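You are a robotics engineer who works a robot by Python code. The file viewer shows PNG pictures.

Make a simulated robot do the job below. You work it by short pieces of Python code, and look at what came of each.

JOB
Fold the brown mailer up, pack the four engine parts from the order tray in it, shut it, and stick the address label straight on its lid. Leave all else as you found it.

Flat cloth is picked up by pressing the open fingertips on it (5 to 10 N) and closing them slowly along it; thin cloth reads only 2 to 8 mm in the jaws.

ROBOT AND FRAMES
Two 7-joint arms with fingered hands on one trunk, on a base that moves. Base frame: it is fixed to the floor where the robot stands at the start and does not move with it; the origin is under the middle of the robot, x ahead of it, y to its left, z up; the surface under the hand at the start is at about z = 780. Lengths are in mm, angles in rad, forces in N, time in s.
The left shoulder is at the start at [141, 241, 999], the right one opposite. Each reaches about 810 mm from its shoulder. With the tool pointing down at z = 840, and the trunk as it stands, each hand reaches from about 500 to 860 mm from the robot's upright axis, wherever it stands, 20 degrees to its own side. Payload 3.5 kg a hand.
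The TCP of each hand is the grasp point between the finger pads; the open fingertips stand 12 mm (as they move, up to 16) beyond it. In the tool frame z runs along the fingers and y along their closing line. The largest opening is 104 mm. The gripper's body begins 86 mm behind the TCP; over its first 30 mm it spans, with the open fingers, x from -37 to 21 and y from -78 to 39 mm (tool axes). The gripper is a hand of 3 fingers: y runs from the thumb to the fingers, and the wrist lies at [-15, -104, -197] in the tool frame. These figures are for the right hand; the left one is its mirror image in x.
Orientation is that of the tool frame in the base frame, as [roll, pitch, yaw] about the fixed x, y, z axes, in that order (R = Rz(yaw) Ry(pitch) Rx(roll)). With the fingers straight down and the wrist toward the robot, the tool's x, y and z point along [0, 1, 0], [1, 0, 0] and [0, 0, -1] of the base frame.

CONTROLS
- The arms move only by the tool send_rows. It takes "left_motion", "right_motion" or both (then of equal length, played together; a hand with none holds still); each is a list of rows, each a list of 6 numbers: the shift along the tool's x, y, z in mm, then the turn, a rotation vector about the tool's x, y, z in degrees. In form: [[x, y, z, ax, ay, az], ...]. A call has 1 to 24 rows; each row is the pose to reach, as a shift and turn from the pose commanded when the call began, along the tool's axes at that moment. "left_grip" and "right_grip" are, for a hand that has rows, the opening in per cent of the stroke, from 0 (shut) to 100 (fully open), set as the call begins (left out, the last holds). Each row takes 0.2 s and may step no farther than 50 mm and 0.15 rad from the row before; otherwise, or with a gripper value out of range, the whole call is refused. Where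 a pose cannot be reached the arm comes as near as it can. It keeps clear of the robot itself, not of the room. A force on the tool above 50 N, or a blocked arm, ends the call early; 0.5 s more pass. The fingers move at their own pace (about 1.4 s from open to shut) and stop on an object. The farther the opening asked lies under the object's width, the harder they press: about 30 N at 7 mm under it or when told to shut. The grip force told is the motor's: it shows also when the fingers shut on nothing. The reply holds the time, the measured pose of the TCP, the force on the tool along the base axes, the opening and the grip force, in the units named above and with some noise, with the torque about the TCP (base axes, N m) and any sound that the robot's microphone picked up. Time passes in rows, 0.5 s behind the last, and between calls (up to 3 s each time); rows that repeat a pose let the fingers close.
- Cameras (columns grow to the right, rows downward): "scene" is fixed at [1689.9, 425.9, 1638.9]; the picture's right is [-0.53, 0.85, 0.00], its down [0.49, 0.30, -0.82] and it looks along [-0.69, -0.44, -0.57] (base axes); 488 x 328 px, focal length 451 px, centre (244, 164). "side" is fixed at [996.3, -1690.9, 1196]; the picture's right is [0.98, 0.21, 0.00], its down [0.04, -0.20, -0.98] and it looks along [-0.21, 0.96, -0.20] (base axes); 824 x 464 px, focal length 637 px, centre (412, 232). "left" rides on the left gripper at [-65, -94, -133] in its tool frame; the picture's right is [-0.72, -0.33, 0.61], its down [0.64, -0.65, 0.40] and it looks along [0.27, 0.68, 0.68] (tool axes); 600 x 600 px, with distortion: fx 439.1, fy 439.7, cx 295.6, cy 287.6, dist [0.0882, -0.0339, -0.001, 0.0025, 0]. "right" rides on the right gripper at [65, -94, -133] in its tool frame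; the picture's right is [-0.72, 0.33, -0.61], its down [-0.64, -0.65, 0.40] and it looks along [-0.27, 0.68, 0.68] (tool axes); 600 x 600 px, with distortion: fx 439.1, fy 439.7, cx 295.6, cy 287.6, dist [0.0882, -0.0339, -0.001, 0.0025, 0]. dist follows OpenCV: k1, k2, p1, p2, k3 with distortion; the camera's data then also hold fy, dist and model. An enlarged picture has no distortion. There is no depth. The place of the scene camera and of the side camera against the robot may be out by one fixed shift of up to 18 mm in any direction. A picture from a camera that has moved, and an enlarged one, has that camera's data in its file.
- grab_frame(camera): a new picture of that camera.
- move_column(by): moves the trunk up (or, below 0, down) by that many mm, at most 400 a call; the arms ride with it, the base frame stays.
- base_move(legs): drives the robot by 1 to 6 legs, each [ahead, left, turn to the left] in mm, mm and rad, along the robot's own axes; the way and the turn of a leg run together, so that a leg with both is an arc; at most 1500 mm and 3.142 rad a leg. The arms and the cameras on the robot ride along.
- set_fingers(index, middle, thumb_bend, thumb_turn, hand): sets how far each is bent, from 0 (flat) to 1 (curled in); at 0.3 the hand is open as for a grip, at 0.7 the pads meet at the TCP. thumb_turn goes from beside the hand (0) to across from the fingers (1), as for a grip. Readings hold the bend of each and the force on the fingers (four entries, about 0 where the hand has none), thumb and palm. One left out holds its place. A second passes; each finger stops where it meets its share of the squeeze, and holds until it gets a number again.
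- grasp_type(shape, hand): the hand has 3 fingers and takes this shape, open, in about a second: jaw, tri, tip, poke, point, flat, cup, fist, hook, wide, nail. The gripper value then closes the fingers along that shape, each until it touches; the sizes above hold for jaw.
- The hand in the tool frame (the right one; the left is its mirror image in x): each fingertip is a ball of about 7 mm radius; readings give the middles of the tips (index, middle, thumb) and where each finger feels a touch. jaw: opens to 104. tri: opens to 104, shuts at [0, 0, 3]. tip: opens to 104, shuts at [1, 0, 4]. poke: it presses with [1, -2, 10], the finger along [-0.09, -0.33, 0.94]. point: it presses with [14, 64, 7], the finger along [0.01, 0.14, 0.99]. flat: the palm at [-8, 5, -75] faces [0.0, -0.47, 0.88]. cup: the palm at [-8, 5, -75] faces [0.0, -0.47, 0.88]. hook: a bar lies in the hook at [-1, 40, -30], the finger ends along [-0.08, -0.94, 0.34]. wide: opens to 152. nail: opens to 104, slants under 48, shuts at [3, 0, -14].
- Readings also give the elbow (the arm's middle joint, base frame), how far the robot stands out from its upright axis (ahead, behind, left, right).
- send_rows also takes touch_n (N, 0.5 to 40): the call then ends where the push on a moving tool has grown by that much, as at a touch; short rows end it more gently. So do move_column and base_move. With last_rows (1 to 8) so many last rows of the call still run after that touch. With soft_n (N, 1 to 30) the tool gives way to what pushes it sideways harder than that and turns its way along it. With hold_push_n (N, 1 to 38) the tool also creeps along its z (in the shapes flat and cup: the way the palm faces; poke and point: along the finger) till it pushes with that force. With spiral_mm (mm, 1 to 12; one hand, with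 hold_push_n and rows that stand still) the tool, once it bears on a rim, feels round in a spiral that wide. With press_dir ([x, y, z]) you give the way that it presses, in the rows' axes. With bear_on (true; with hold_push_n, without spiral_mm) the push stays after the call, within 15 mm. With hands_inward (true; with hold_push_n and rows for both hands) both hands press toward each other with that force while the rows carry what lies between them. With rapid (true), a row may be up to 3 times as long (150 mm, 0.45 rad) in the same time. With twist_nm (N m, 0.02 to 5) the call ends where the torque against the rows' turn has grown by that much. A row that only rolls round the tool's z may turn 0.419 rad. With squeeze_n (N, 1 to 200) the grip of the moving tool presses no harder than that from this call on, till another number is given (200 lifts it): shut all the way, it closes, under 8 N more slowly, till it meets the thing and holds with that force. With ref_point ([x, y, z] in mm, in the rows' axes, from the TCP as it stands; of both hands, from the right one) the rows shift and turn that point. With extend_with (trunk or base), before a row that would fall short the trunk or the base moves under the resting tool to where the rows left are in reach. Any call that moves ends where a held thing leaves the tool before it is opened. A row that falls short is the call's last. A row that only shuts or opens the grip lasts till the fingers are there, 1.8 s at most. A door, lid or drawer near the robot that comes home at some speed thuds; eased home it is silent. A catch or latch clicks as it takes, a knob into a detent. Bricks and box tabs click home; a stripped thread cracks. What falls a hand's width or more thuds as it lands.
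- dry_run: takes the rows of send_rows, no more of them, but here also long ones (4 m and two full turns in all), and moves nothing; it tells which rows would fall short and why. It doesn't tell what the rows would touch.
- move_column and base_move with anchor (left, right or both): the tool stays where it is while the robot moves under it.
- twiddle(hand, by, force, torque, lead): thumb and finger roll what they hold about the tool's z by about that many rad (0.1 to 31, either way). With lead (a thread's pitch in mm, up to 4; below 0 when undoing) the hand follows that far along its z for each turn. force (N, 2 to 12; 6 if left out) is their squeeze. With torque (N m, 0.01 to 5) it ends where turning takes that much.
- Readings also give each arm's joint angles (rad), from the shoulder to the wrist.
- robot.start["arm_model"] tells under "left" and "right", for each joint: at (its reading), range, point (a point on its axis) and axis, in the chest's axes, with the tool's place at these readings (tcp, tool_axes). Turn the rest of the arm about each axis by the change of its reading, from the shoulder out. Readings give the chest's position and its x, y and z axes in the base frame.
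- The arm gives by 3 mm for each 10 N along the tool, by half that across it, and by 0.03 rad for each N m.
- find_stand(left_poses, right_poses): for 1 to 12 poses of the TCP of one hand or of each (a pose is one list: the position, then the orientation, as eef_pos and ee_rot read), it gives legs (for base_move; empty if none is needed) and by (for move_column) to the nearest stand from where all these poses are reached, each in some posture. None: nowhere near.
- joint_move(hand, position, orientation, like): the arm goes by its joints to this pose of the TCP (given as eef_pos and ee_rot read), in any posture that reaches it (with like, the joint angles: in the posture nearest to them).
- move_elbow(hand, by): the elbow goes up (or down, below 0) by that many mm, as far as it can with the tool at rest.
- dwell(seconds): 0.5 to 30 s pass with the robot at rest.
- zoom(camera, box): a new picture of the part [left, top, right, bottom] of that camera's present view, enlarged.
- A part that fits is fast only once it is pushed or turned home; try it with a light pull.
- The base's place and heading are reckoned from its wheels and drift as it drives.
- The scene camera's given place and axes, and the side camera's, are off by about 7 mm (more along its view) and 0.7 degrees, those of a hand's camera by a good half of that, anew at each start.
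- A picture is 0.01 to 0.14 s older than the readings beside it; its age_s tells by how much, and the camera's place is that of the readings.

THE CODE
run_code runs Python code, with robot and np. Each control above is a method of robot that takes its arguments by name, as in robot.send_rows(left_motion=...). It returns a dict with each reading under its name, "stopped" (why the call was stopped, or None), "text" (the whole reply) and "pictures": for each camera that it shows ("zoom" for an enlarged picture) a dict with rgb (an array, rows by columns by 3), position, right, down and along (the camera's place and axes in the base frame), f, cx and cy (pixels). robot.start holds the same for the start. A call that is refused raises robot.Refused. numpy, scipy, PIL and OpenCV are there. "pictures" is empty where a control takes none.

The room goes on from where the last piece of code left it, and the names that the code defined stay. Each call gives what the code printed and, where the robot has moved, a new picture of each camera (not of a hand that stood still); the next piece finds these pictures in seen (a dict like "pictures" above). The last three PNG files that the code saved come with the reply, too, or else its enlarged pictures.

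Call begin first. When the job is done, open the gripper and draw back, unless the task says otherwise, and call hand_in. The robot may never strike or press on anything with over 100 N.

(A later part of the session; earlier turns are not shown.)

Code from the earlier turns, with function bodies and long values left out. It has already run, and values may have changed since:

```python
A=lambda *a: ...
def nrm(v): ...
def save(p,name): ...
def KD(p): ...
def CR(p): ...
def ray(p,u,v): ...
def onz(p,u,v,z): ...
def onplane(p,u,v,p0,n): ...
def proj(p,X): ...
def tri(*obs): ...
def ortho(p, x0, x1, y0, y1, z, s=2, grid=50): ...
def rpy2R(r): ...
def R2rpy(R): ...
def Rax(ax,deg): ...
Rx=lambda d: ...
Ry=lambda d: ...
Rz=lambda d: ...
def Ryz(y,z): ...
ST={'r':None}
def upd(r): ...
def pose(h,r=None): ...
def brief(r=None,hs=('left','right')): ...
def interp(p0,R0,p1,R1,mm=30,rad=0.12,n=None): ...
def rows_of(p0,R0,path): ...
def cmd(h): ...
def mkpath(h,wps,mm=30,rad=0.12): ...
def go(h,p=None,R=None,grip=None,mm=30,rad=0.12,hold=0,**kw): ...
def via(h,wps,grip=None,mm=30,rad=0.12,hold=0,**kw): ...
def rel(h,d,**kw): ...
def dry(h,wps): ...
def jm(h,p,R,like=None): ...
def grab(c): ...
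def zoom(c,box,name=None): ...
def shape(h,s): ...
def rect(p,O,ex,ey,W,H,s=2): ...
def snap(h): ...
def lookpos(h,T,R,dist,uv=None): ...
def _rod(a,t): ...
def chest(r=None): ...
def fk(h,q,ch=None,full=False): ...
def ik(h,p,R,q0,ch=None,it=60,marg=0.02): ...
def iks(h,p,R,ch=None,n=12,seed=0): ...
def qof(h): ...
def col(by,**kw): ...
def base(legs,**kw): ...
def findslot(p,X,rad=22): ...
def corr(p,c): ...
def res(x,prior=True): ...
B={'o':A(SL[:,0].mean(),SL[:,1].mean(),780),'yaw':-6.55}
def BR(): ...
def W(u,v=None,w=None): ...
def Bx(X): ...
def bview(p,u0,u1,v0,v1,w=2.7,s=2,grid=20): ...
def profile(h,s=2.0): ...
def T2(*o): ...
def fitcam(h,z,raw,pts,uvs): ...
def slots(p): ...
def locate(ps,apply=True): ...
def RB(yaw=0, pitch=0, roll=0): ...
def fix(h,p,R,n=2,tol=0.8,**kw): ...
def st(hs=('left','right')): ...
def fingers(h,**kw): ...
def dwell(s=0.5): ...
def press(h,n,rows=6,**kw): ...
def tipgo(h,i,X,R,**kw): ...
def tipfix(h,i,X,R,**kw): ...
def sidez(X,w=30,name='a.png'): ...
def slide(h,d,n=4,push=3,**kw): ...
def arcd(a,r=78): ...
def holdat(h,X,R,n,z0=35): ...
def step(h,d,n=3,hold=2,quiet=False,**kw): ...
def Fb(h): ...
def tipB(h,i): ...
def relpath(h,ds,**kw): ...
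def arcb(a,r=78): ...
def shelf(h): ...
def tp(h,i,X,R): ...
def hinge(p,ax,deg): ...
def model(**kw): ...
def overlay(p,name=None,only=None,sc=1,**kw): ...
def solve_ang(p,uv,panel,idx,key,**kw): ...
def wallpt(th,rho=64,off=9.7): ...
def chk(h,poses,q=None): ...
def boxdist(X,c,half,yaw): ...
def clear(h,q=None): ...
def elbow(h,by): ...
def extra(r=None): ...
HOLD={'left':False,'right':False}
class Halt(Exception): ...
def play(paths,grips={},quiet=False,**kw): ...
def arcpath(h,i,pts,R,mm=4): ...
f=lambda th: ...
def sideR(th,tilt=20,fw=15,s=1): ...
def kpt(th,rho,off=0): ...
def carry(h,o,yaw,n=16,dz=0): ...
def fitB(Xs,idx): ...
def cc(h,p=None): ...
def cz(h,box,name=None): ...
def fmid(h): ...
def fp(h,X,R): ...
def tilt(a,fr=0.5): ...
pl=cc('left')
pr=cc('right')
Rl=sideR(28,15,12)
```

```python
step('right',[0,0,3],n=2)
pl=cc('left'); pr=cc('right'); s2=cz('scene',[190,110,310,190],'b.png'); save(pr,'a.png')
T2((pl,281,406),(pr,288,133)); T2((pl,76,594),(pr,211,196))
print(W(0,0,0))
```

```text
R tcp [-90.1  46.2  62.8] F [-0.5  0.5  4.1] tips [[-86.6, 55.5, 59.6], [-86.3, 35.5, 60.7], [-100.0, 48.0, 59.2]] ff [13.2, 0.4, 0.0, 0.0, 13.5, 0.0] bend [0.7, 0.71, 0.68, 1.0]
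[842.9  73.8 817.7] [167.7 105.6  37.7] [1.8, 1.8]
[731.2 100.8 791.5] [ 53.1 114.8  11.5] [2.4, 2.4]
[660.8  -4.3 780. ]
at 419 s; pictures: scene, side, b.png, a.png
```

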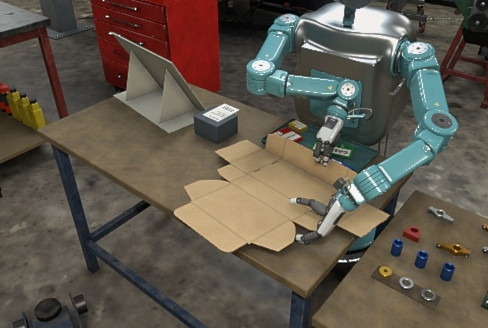

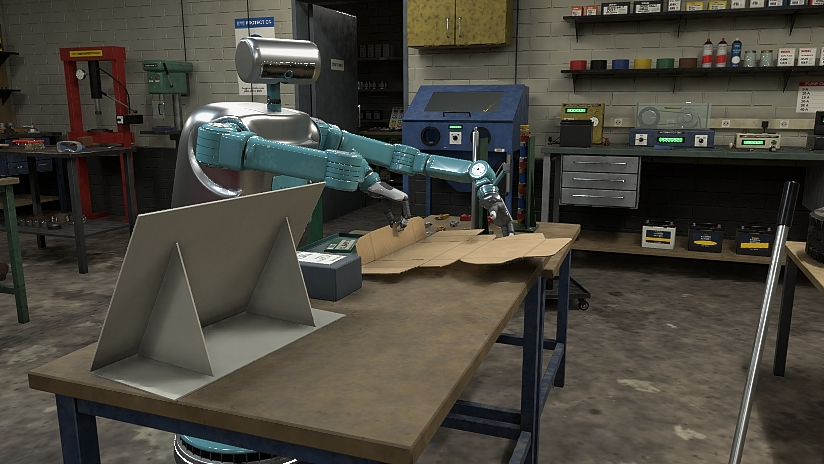

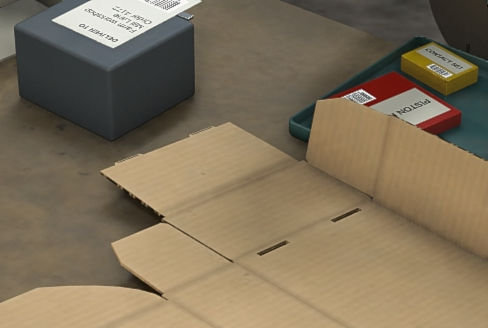

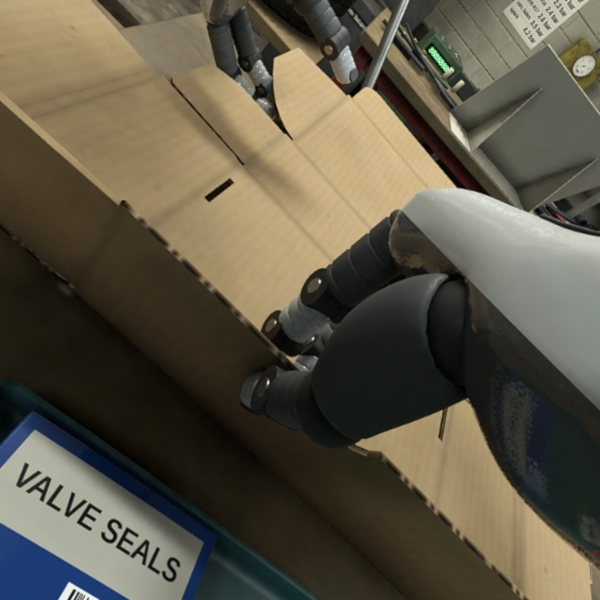

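```python
B['o']=W(2,-2,0); B['yaw']=-12
go('right',grip=45,hold=6,quiet=True); HOLD['right']=False
step('right',[0,0,60],quiet=True)
Rr=RB(35,-1)
chk('right',[(W(-15,55,110),Rr),(W(-15,55,15),Rr)])
go('right',W(-15,55,115),Rr,grip=18,hold=4,squeeze_n=200,quiet=True)
holdat('right',[-15,55],Rr,22,z0=50); st(('left',))
locate([cc('left'),cc('right')])
sd=cz('side',[340,150,600,296]); overlay(sd,'a.png',F=90,K=20)
```

```text
err 0.0 0.0 q [1.75, -0.0, -1.53, 1.57, 0.97, -1.31, 1.11] marg 0.4
  err 0.0 0.0 q [1.6, -0.01, -1.66, 1.51, 0.8, -1.17, 1.16] marg 0.39
touch at row 7
R tcp [-13.3  55.9  14.5] F [ 1.4 -2.7 22.5] tips [[-4.7, 69.7, 11.8], [6.4, 56.3, 10.8], [-27.7, 45.4, 11.4]] ff [11.5, 0.4, 0.1, 0.0, 9.5, 0.1] bend [0.64, 0.63, 0.61, 1.0]
L tcp [177.7 133.8  64.2] F [-0.   0.7 -3. ] tips [[201.1, 145.0, 29.5], [186.1, 143.6, 21.6], [160.8, 115.6, 100.4]] ff [2.6, 0.0, 0.0, 0.0, 0.0, 0.1] bend [0.42, 0.42, 0.41, 0.99]
[(0, [45.4, 119.9]), (1, [-40.1, 123.4])]
blank [660.59, -4.39, -14.36] rms 0.43
at 432 s; pictures: scene, right, side, a.png
```

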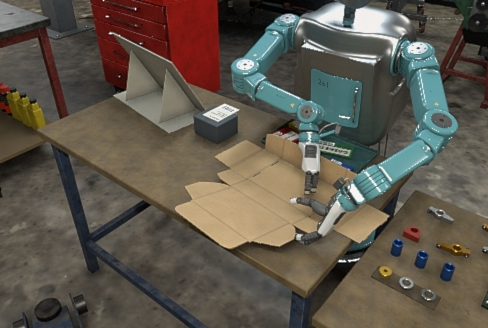

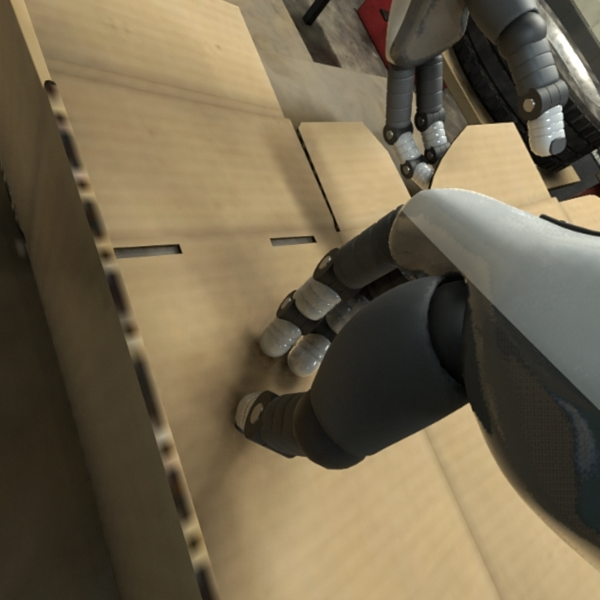

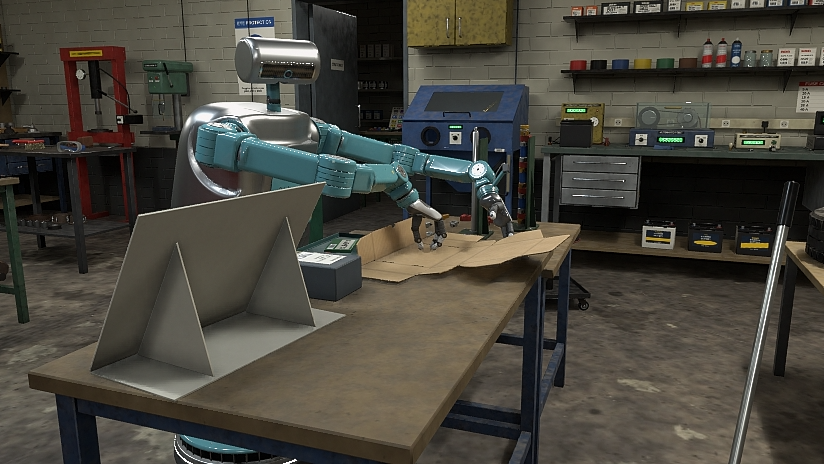

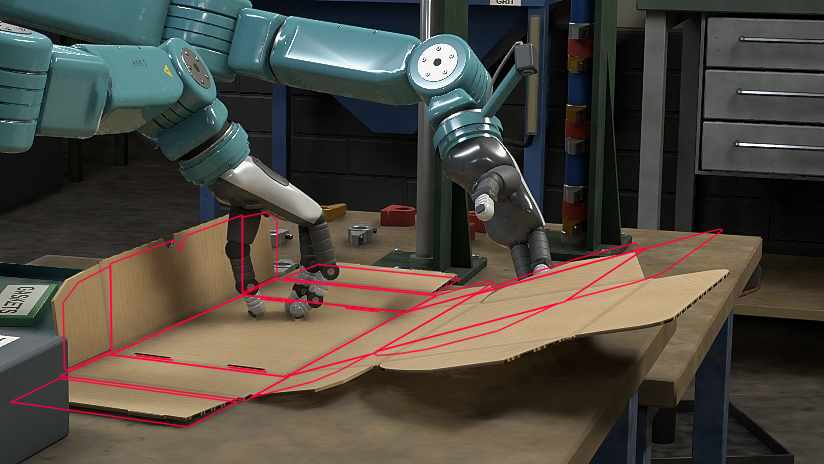

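```python
print(tipB('left',0))
def kp(al,rho,v,ro,tilt,fw):
    c=kpt(al,rho); return tp('left',0,W(c[0],v,c[1]),sideR(ro,tilt,fw))
wps=[kp(20,120,143,33,13,14),kp(30,120,132,42,12,12),kp(42,118,127,52,12,8),kp(55,115,124,63,12,5),kp(65,112,124,72,12,2)]
chk('left',wps)
for w in wps:
    go('left',*w,mm=4,rad=0.04,quiet=True); print(Fb('left'),ST['r']['left_finger forces'],tipB('left',0),Fb('right'))
locate([cc('right')])
sd=cz('side',[340,100,600,296]); overlay(sd,'a.png',F=90,K=65)
```

```text
[197.3 151.5  29.5]
  err 0.0 0.0 q [1.41, 0.66, -1.21, 0.99, 1.91, -0.91, 1.37] marg 0.95
  err 0.1 0.0 q [1.36, 0.74, -1.17, 1.16, 1.91, -0.8, 1.27] marg 0.95
  err 0.1 0.0 q [1.28, 0.8, -1.09, 1.27, 1.96, -0.75, 1.05] marg 0.9
  err 0.2 0.0 q [1.16, 0.86, -0.98, 1.37, 2.05, -0.71, 0.79] marg 0.81
  err 0.1 0.0 q [1.06, 0.88, -0.87, 1.39, 2.16, -0.73, 0.52] marg 0.7
[ 1.1  3.9 -3.4] [3.8, 0.0, 0.0, 0.0, 0.0, 0.0] [194.1 147.6  41.7] [ 0.4 -4.  26.5]
[ 1.1  3.9 -3.3] [4.7, 0.0, 0.0, 0.0, 0.0, 0.0] [186.1 135.7  64.1] [-0.8 -3.  21.4]
[ 3.1  4.3 -1.1] [4.1, 0.1, 0.0, 0.1, 0.0, 0.0] [172.4 131.8  82.2] [ 2.5  0.8 20.4]
[ 2.9  4.5 -1.8] [4.5, 0.1, 0.0, 0.1, 0.1, 0.0] [150.1 126.9  98.2] [ 2.1 -1.1 23.4]
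[ 2.1  2.3 -1.2] [3.4, 0.0, 0.0, 0.0, 0.2, 0.0] [131.5 126.6 108.8] [ 2.6 -0.7 22.7]
[(0, [66.0, 107.1])]
too few
at 440 s; pictures: scene, left, side, a.png
```

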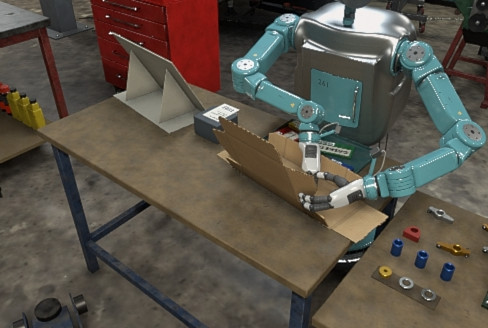

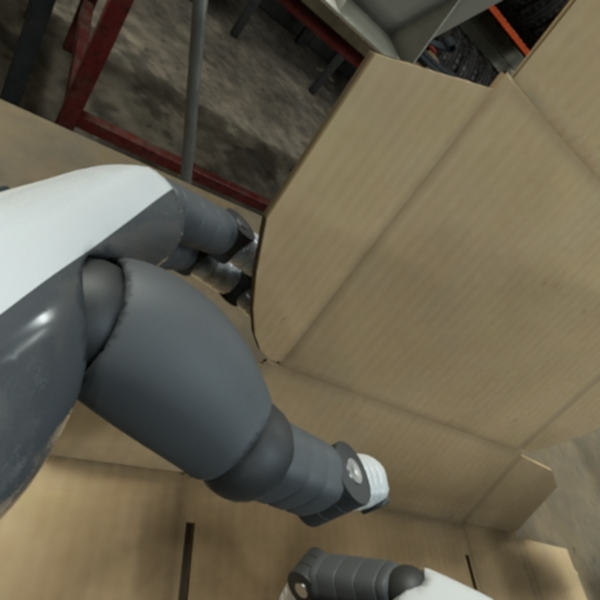

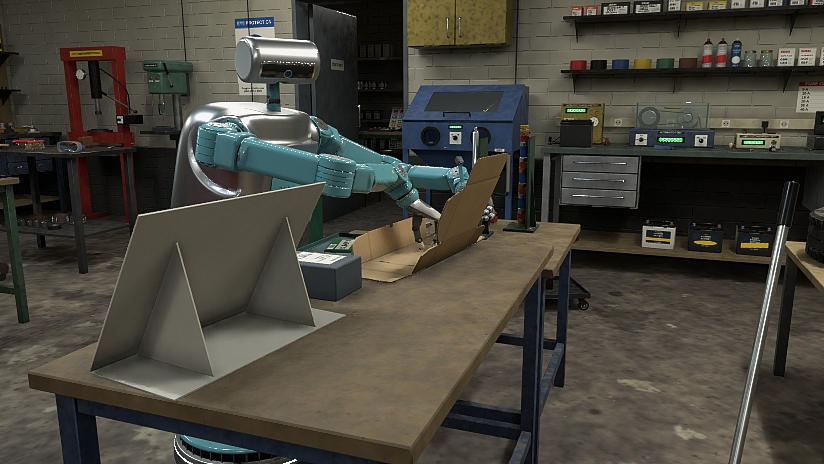

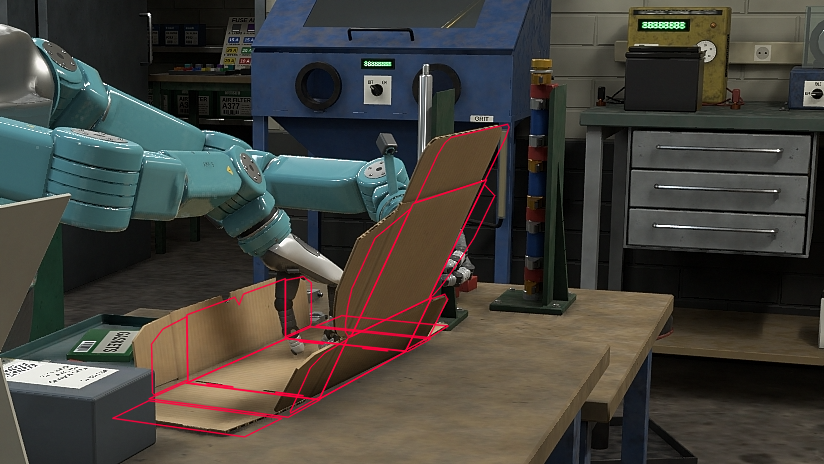

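```python
pr=cc('right'); save(pr,'a.png'); s2=cz('scene',[190,100,390,235],'b.png'); s3=cz('side',[290,205,430,284],'c.png')
```

```text
at 440 s; pictures: a.png, b.png, c.png
```

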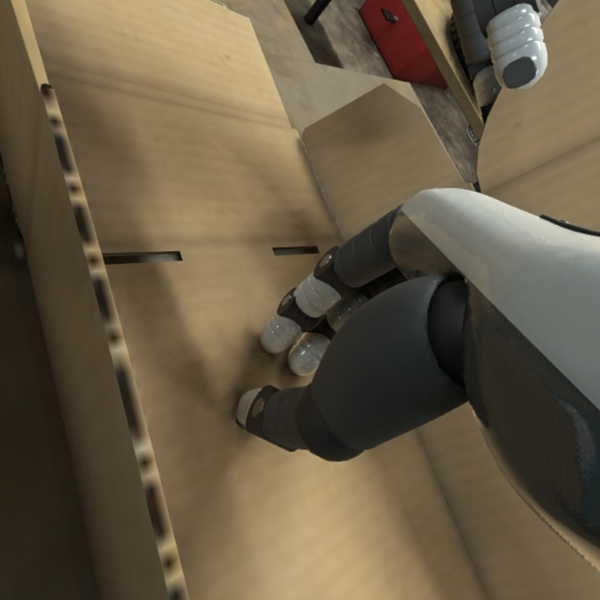

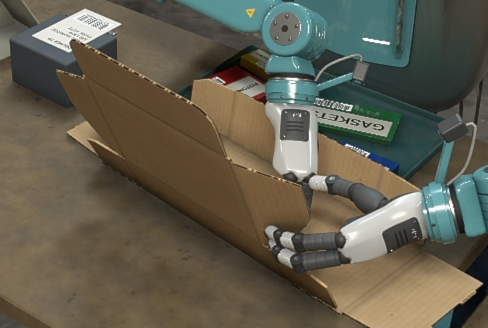

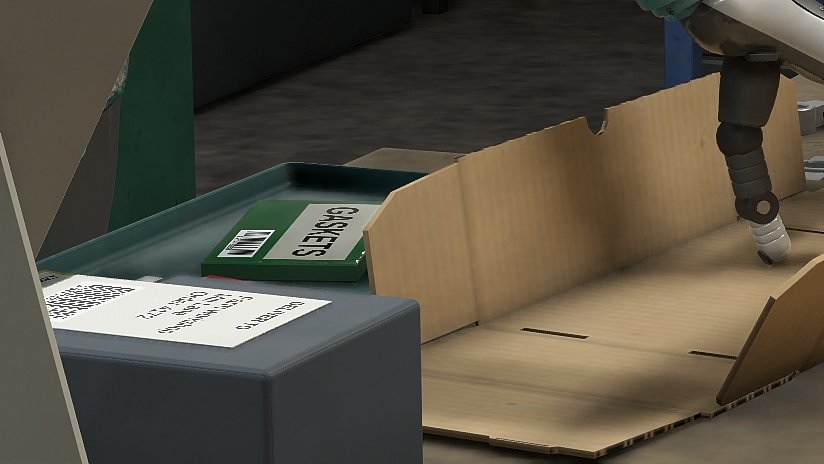

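```python
Xs=[onz(pr,295.5,250.5,782.7),onz(s3,555,333,782.7)]
print([Bx(x) for x in Xs], Bx(onz(pr,181,256,782.7)))
fitB(Xs,[0,3])
overlay(s3,'a.png',F=90,K=55); overlay(pr,'b.png',F=90,K=55,LID=15); overlay(cc('left'),'c.png',F=90,K=55,LID=15)
print(Bx([552,145,800]),Bx([502,-202,800]),tipB('left',0),tipB('right',2))
```

```text
[array([ 39.4, 114.2,   2.7]), array([ -55.3, -121.2,    2.7])] [-29.5 116.5   2.7]
blank [652.03, -5.81, -16.41] rms 0.54
[-138.6  116.4   20. ] [ -88.5 -230.6   20. ] [134.7 135.1 108.8] [-19.3  46.7  12.4]
at 440 s; pictures: a.png, b.png, c.png
```

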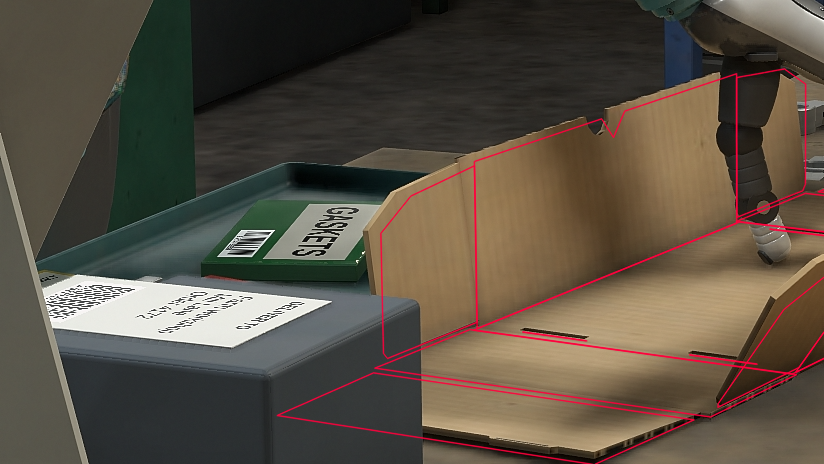

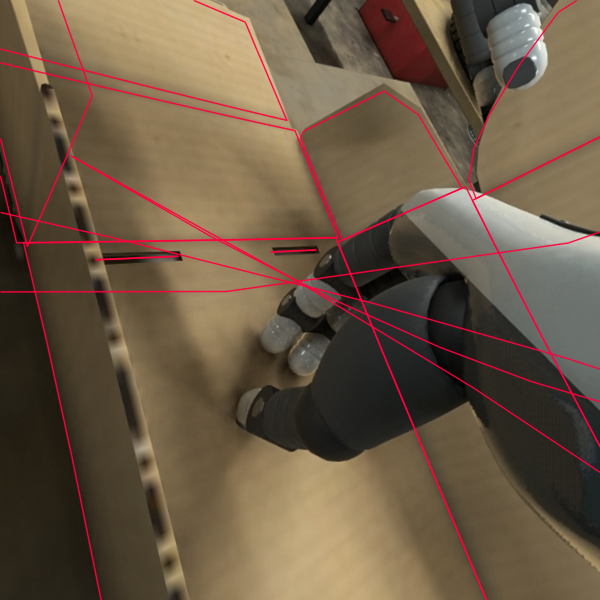

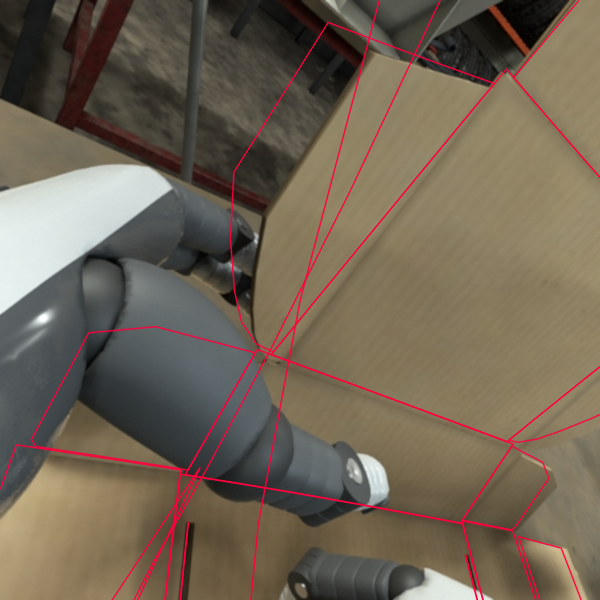

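```python
TI=A(-5.7,28.5,4)
def kp(al,rho,v,ro,tilt,fw):
    c=kpt(al,rho); R=sideR(ro,tilt,fw); return (W(c[0],v,c[1])-R@TI,R)
press('right',28)
go('left',*kp(68,114,132,74,10,2),grip=40,mm=2,rad=0.02,hold=2); 
for w in [kp(74,108,120,80,10,0),kp(82,102,114,86,10,-2),kp(92,98,112,92,10,-3)]:
    go('left',*w,mm=4,rad=0.04,quiet=True); print(Fb('left'),ST['r']['left_finger forces'],tipB('left',0),Fb('right'))
pr=cc('right'); s3=cz('side',[290,205,430,284],'c.png')
sd=cz('side',[340,100,600,296]); overlay(sd,'a.png',F=85,K=90)
```

```text
R tcp [-6.8 57.5 15.2] F [ 1.3 -2.1 29.2] tips [[1.1, 72.8, 11.5], [13.5, 60.4, 10.8], [-19.1, 46.9, 12.3]] ff [14.2, 0.0, 0.0, 0.0, 14.3, 0.0] bend [0.63, 0.63, 0.63, 1.0]
L tcp [ 93.  134.9 111.7] F [ 1.5  1.6 -0.4] tips [[125.9, 132.7, 108.8], [119.0, 135.4, 92.6], [64.9, 130.0, 119.2]] ff [0.5, 1.7, 0.1, 0.0, 0.1, 0.0] bend [0.51, 0.52, 0.55, 1.0]
[ 2.4  3.2 -0.2] [1.7, 1.2, 0.1, 0.1, 0.0, 0.1] [110.  121.4 108.1] [ 0.8 -2.3 28.7]
[2.4 1.4 1.3] [1.3, 1.3, 0.0, 0.1, 0.0, 0.1] [ 94.6 115.3 105.8] [ 1.4 -1.9 27.7]
[2.6 1.5 1.6] [0.3, 2.6, 0.0, 0.1, 0.0, 0.1] [ 77.2 111.6 102.6] [ 1.8 -2.8 28.8]
at 448 s; pictures: scene, left, side, c.png, a.png
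```

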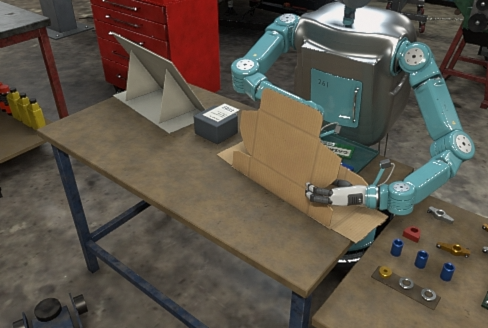

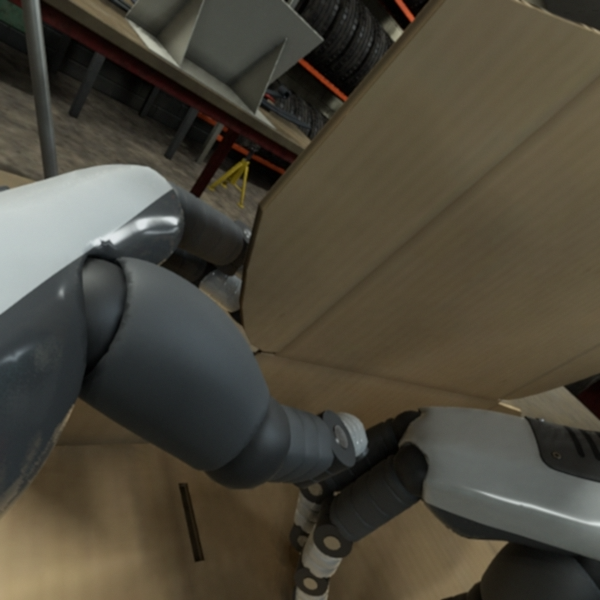

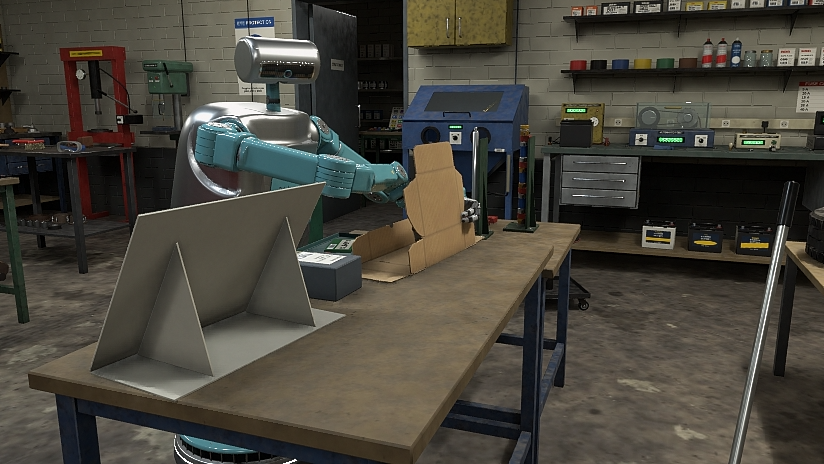

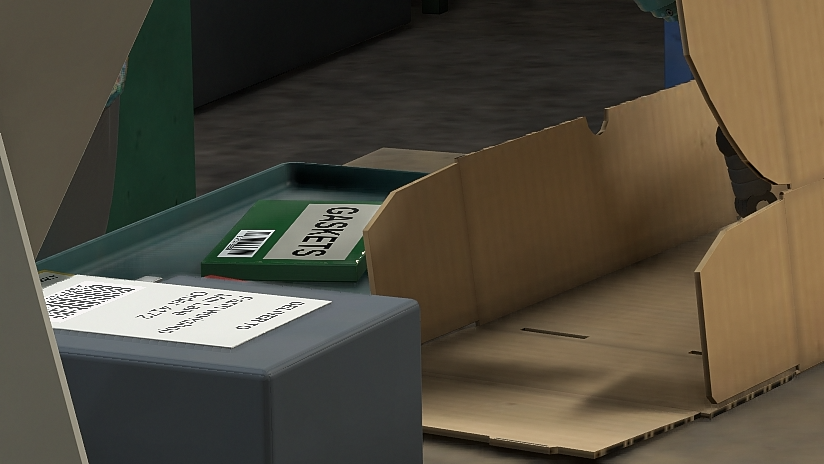

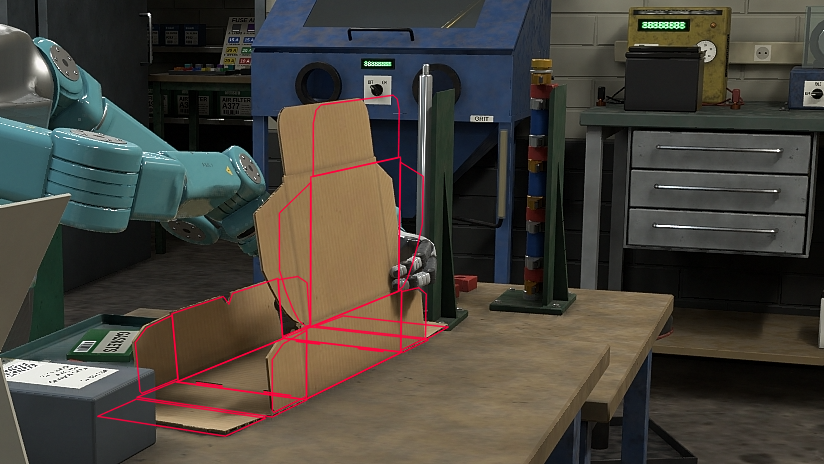

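```python
via('left',[kp(80,100,112,85,10,0),kp(68,100,110,75,10,3),kp(56,100,108,65,10,5),kp(48,100,108,60,10,5)],mm=4,rad=0.04)
sd=cz('side',[340,100,600,296]); overlay(sd,'a.png',F=85,K=55)
step('right',[0,0,95],n=5,quiet=True)
Rr=RB(5,10)
go('right',W(-86,-45,125),Rr,grip=40,hold=3,quiet=True); fix('right',W(-86,-45,100),Rr)
go('right',W(-86,-45,54),mm=8,touch_n=3)
sd=cz('side',[340,100,600,296]); overlay(sd,'b.png',F=85,K=55)
```

```text
L tcp [120.9 107.9  84.9] F [ 0.4  1.  -1.2] tips [[148.9, 107.8, 75.7], [140.3, 110.2, 61.3], [95.8, 100.9, 98.8]] ff [0.1, 0.1, 0.0, 0.0, 0.1, 0.0] bend [0.54, 0.54, 0.54, 1.0]
R tcp [-86.3 -43.8  54.3] F [0.3 0.3 0. ] tips [[-59.2, -35.6, 56.1], [-57.3, -51.8, 55.0], [-113.0, -45.9, 46.5]] ff [0.0, 0.1, 0.1, 0.1, 0.1, 0.0] bend [0.54, 0.54, 0.55, 1.0]
at 462 s; pictures: scene, right, left, side, a.png, b.png
```

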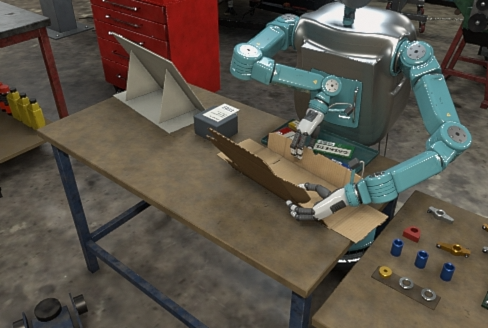

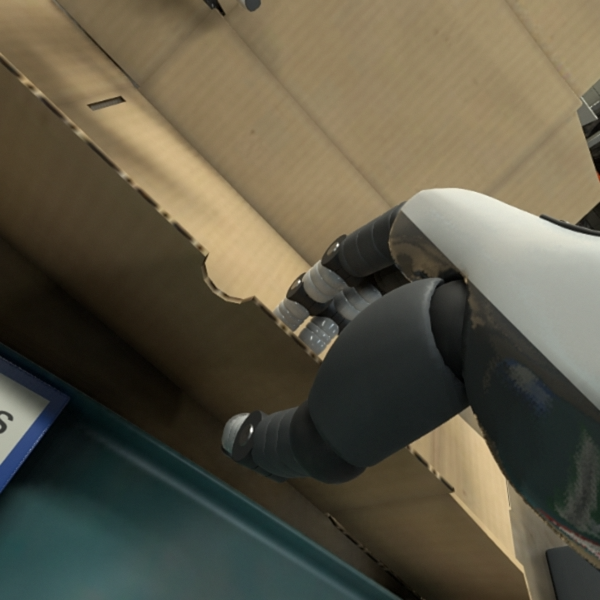

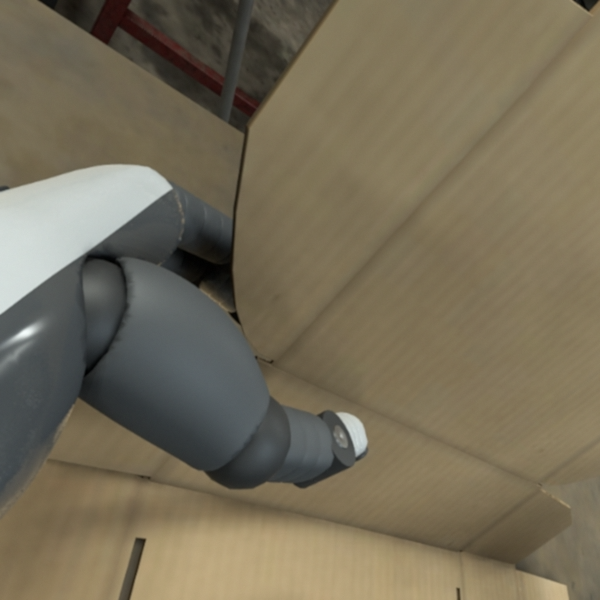

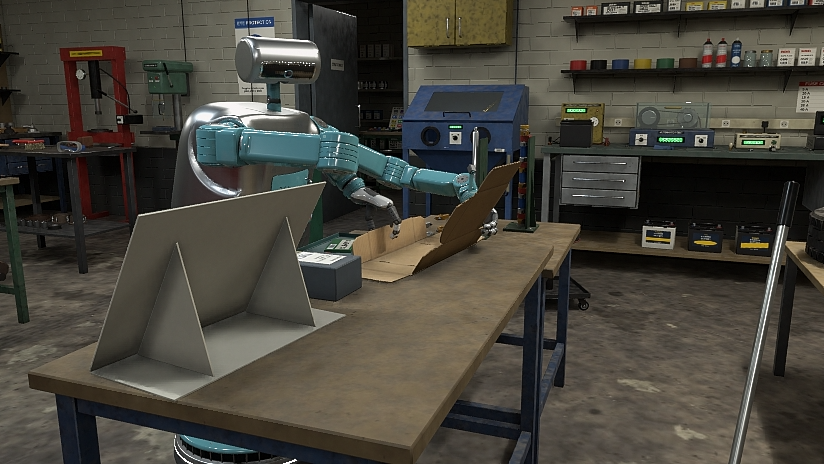

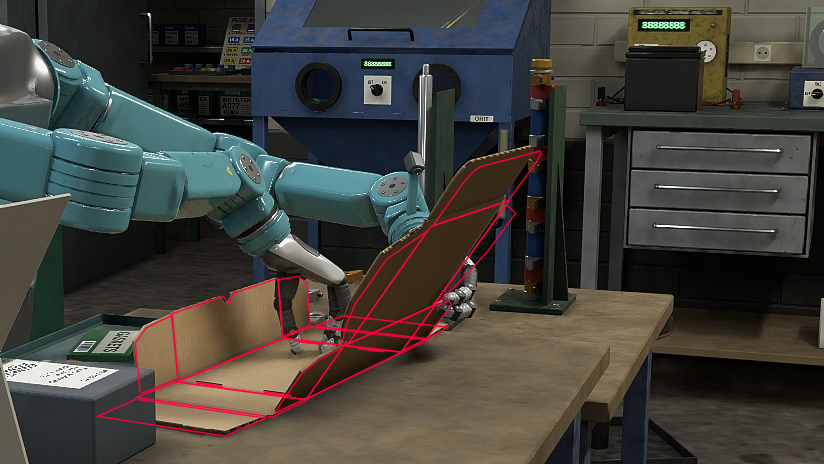

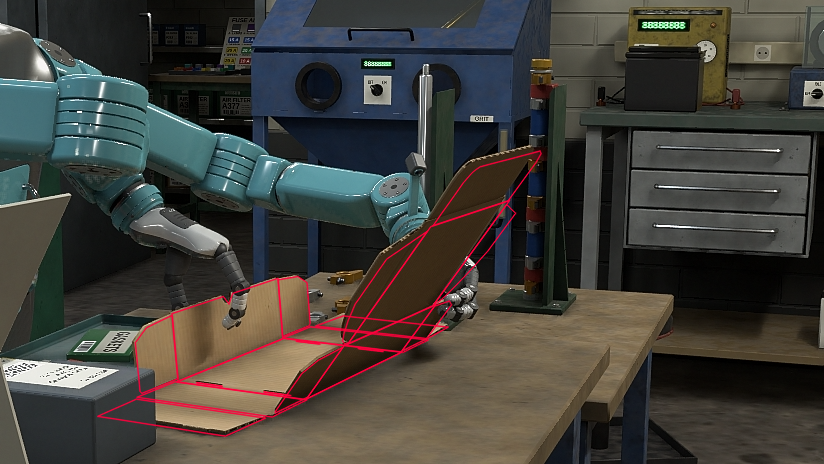

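```python
c=kpt(58,96); go('left',W(c[0],106,c[1]),sideR(58,8,5),mm=4,quiet=True)
play({'left':[cmd('left')]*8,'right':[cmd('right')]*8},{'left':0,'right':0},squeeze_n=10)
def carry2(o,yaw,n=14):
    o0=B['o'].copy(); y0=B['yaw']; paths={}
    for h in('left','right'):
        p0,R0=cmd(h); path=[]
        for i in range(1,n+1):
            f=i/n; Q=Rz((yaw-y0)*f); path.append((o0+(A(o)-o0)*f+Q@(p0-o0),Q@R0))
        paths[h]=path+[path[-1]]
    B['o']=A(o);B['yaw']=yaw
    return play(paths)
HOLD.update(left=True,right=True)
carry2([676,-2,780],-6)
play({'left':[cmd('left')]*6,'right':[cmd('right')]*6},{'left':40,'right':40},squeeze_n=200,quiet=True); HOLD.update(left=False,right=False)
step('right',[0,0,70],n=4,quiet=True)
locate([cc('left'),cc('right')])
sd=cz('side',[340,100,600,296]); overlay(sd,'b.png',F=85,K=57)
```

```text
L tcp [132.5 106.6  85.3] F [-0.7  0.5  0. ] tips [[139.3, 102.8, 86.7], [131.1, 104.1, 72.8], [126.4, 102.0, 88.9]] ff [6.5, 3.4, 0.1, 0.1, 9.7, 0.0] bend [0.7, 0.7, 0.69, 1.0]
R tcp [-86.2 -44.   54.6] F [0.5 0.1 0.7] tips [[-81.6, -36.5, 50.5], [-80.3, -54.1, 53.6], [-94.2, -44.4, 49.8]] ff [11.4, 0.6, 0.0, 0.0, 11.8, 0.0] bend [0.68, 0.71, 0.7, 1.0]
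L tcp [131.9 107.5  83.6] F [-0.5  0.  -0.1] tips [[138.7, 103.7, 84.9], [130.4, 105.1, 71.1], [125.8, 102.8, 87.2]] ff [6.8, 3.4, 0.0, 0.0, 10.0, 0.0] bend [0.7, 0.71, 0.69, 1.0]
R tcp [-87.5 -43.3  54.3] F [-0.5 -0.2  1. ] tips [[-84.6, -37.9, 50.8], [-82.6, -54.4, 52.5], [-96.8, -43.9, 50.1]] ff [10.1, 0.5, 0.1, 0.0, 10.9, 0.1] bend [0.69, 0.71, 0.69, 1.0]
[(0, [42.5, 120.9]), (2, [44.3, -120.2])]
blank [676.01, -1.95, -5.56] rms 0.4
at 475 s; pictures: scene, right, left, side, b.png
```

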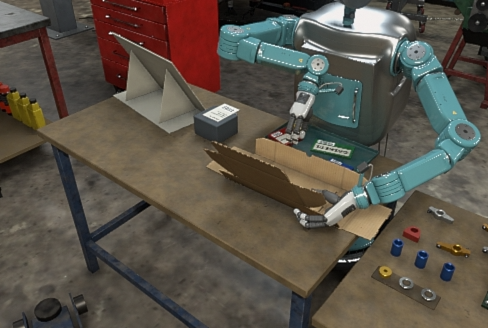

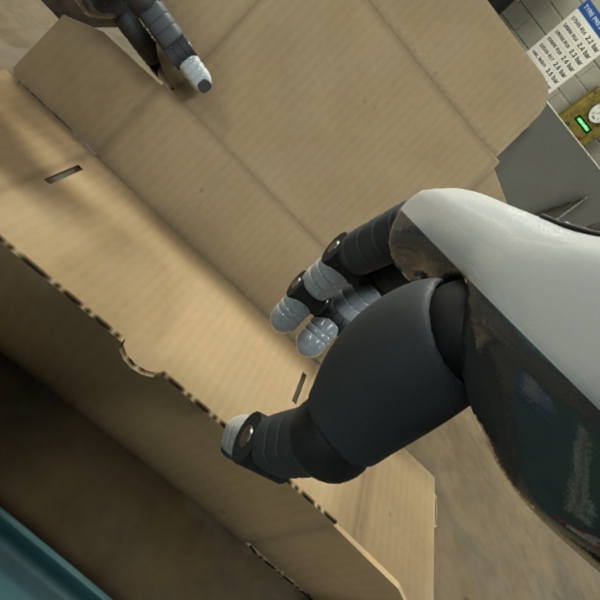

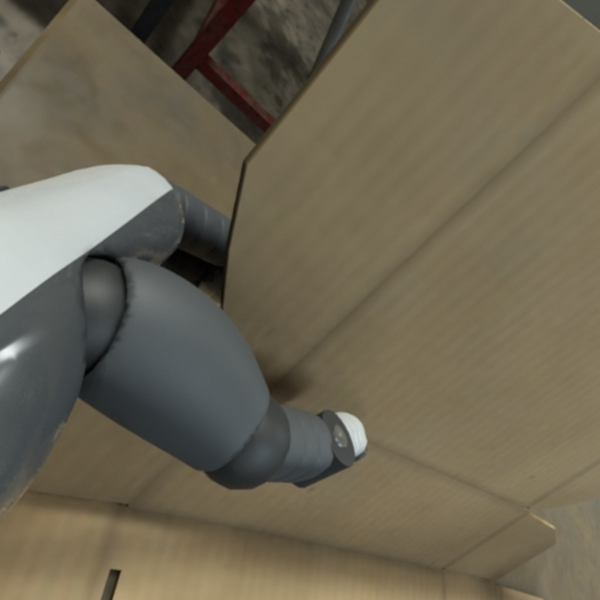

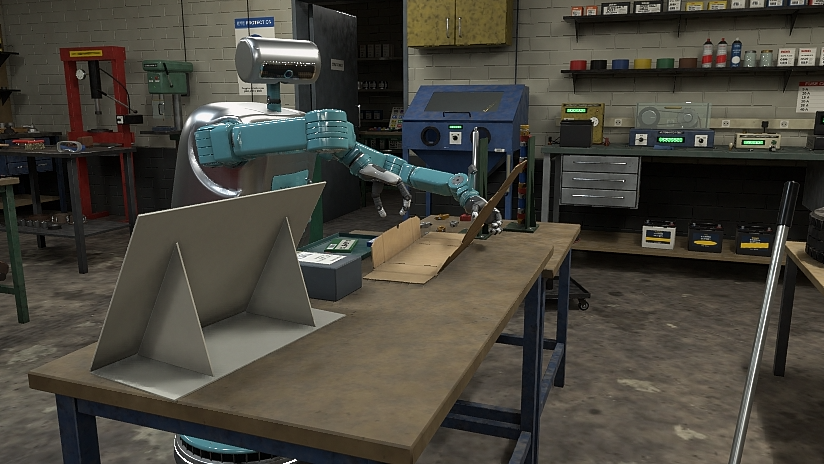

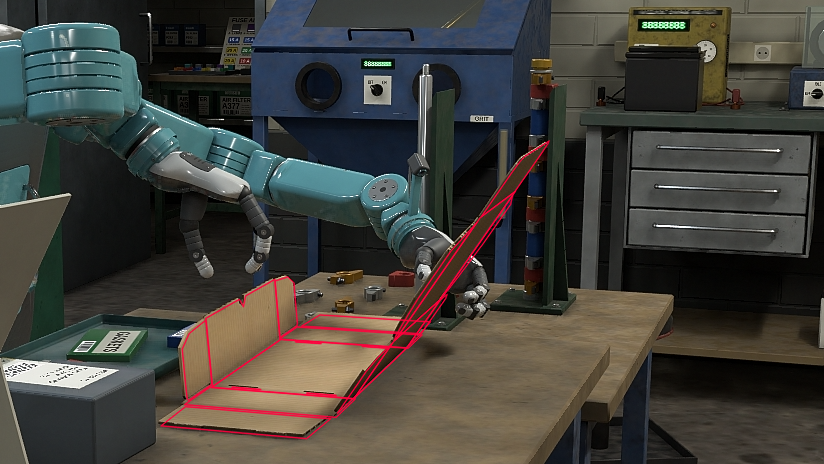

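```python
Rr=RB(52,10)
go('right',W(-36,38,125),Rr,grip=8,hold=4,quiet=True)
holdat('right',[-36,38],Rr,26,z0=50)
TI=A(ST['r']['left_fingertips'][0]); print(TI)
wps=[kp(60,100,108,64,8,3),kp(75,98,110,78,8,0),kp(90,96,110,90,10,-3),kp(102,95,110,97,10,-3),kp(112,95,110,102,12,-3)]
chk('left',wps+[kp(130,95,110,108,14,-3)])
for w in wps:
    go('left',*w,mm=4,rad=0.04,quiet=True); print(Fb('left'),ST['r']['left_finger forces'],tipB('left',0),Fb('right'),ST['r']['right_finger forces'])
sd=cz('side',[300,100,560,296]); overlay(sd,'a.png',F=85,K=112)
```

```text
touch at row 9
R tcp [-36.2  38.7  16.6] F [-3.5 -6.3 24.2] tips [[-33.9, 51.9, 14.6], [-20.7, 40.9, 15.1], [-42.8, 29.1, 11.8]] ff [0.0, 0.0, 0.1, 0.0, 24.0, 0.1] bend [0.66, 0.68, 0.66, 1.0]
[-6.3 27.   4.2]
  err 0.0 0.0 q [1.05, 0.92, -0.97, 1.46, 2.08, -0.52, 0.82] marg 0.78
  err 0.0 0.0 q [0.85, 0.9, -0.75, 1.49, 2.25, -0.55, 0.37] marg 0.62
  err 0.1 0.0 q [0.71, 0.86, -0.58, 1.5, 2.33, -0.65, 0.04] marg 0.53
  err 0.0 0.0 q [0.59, 0.83, -0.47, 1.52, 2.38, -0.68, -0.16] marg 0.48
  err 0.0 0.0 q [0.52, 0.82, -0.41, 1.55, 2.39, -0.7, -0.27] marg 0.47
  err 0.0 0.0 q [0.41, 0.8, -0.34, 1.58, 2.41, -0.75, -0.44] marg 0.45
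[ 0.2  0.  -0.2] [0.2, 0.0, 0.0, 0.1, 0.0, 0.0] [133.7 108.   87.8] [-4.  -8.8 25.5] [0.0, 0.0, 0.0, 0.0, 25.0, 0.1]
[ 1.  -0.5  0.6] [0.9, 0.3, 0.0, 0.0, 0.1, 0.0] [109.1 111.2  93.5] [-3.4 -9.5 24.5] [0.1, 0.0, 0.0, 0.0, 24.3, 0.1]
[ 0.9  0.9 -0.8] [0.9, 1.1, 0.1, 0.1, 0.1, 0.0] [ 83.  109.9  97.6] [-3.1 -7.5 25. ] [0.0, 0.0, 0.0, 0.1, 24.7, 0.0]
[2.1 1.4 0.1] [0.3, 2.0, 0.0, 0.0, 0.0, 0.1] [ 61.6 108.4  96. ] [-3.9 -6.7 23.8] [0.0, 0.0, 0.0, 0.0, 24.0, 0.1]
[2.9 0.2 1.8] [0.1, 2.6, 0.0, 0.0, 0.0, 0.0] [ 46.4 110.2  91.8] [-2.9 -7.2 24.2] [0.1, 0.0, 0.0, 0.1, 24.7, 0.0]
at 492 s; pictures: scene, right, left, side, a.png
```

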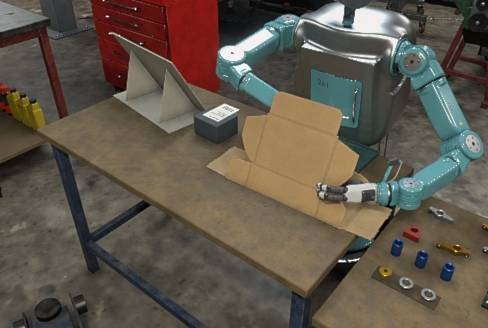

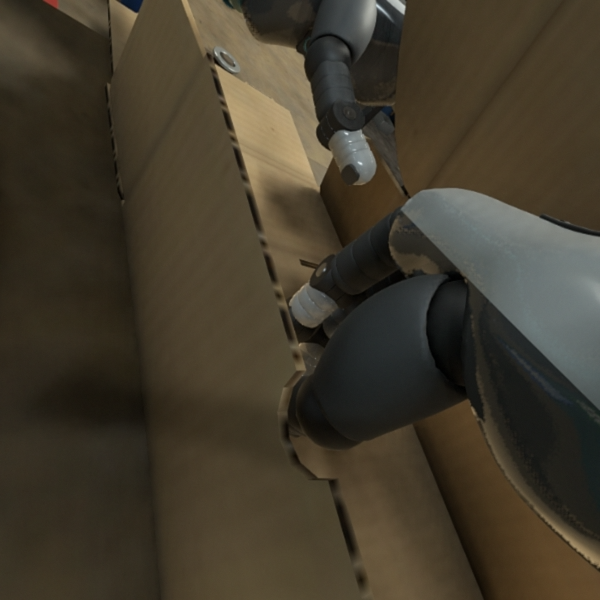

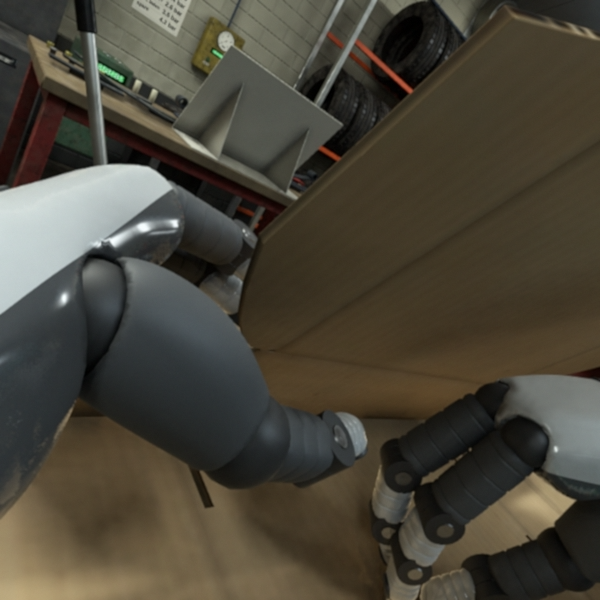

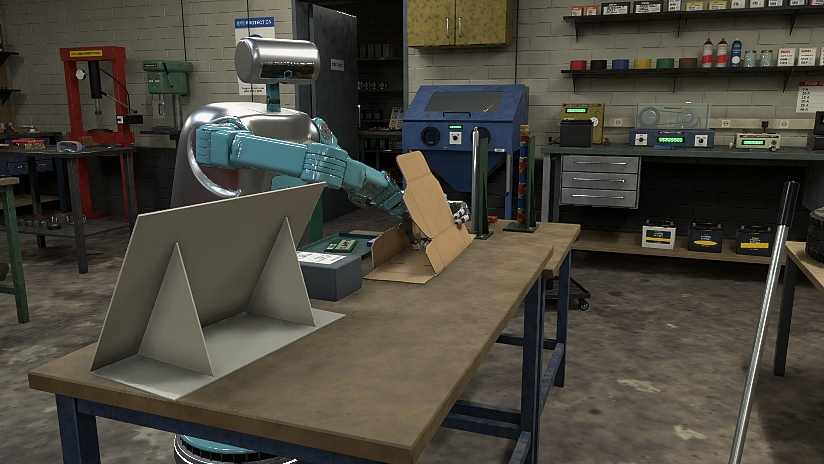

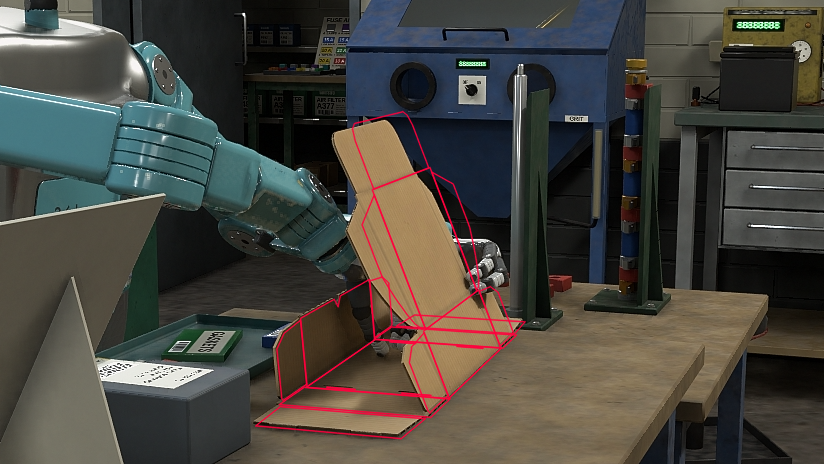

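```python
for w in [kp(121,95,110,105,13,-3),kp(130,95,110,108,14,-3)]:
    go('left',*w,mm=4,rad=0.04,quiet=True); print(Fb('left'),ST['r']['left_finger forces'],tipB('left',0),Fb('right'),ST['r']['right_finger forces'])
sd=cz('side',[300,100,560,296]); overlay(sd,'a.png',F=85,K=130)
via('left',[kp(115,95,110,102,12,-3),kp(100,95,110,96,10,-3),kp(88,96,110,92,10,-3),kp(80,96,110,88,10,-3)],mm=4,rad=0.04); dwell(2)
sd=cz('side',[300,100,560,296]); overlay(sd,'b.png',F=85,K=90)
```

```text
CLEARANCE left {'table': 36, 'tray': 113, 'disp': 549, 'board': 749}
[ 3.2 -0.4  2.3] [0.0, 3.7, 0.0, 0.0, 0.1, 0.0] [ 33.3 109.8  84.3] [-2.3 -7.7 25.2] [0.0, 0.0, 0.0, 0.0, 24.2, 0.0]
CLEARANCE left {'table': 25, 'tray': 106, 'disp': 550, 'board': 749}
[ 6.5 -0.6  4.5] [0.4, 7.5, 0.1, 0.0, 0.1, 0.0] [ 22.  110.   77.1] [-3.5 -7.4 24.2] [0.0, 0.0, 0.1, 0.0, 24.8, 0.0]
L tcp [ 70.1 115.6  93.1] F [0.5 0.  0.5] tips [[97.8, 109.6, 97.0], [97.8, 112.0, 80.1], [41.6, 114.6, 93.5]] ff [0.1, 0.0, 0.1, 0.0, 0.1, 0.0] bend [0.54, 0.54, 0.54, 1.0]
at 502 s; pictures: scene, left, side, a.png, b.png
```

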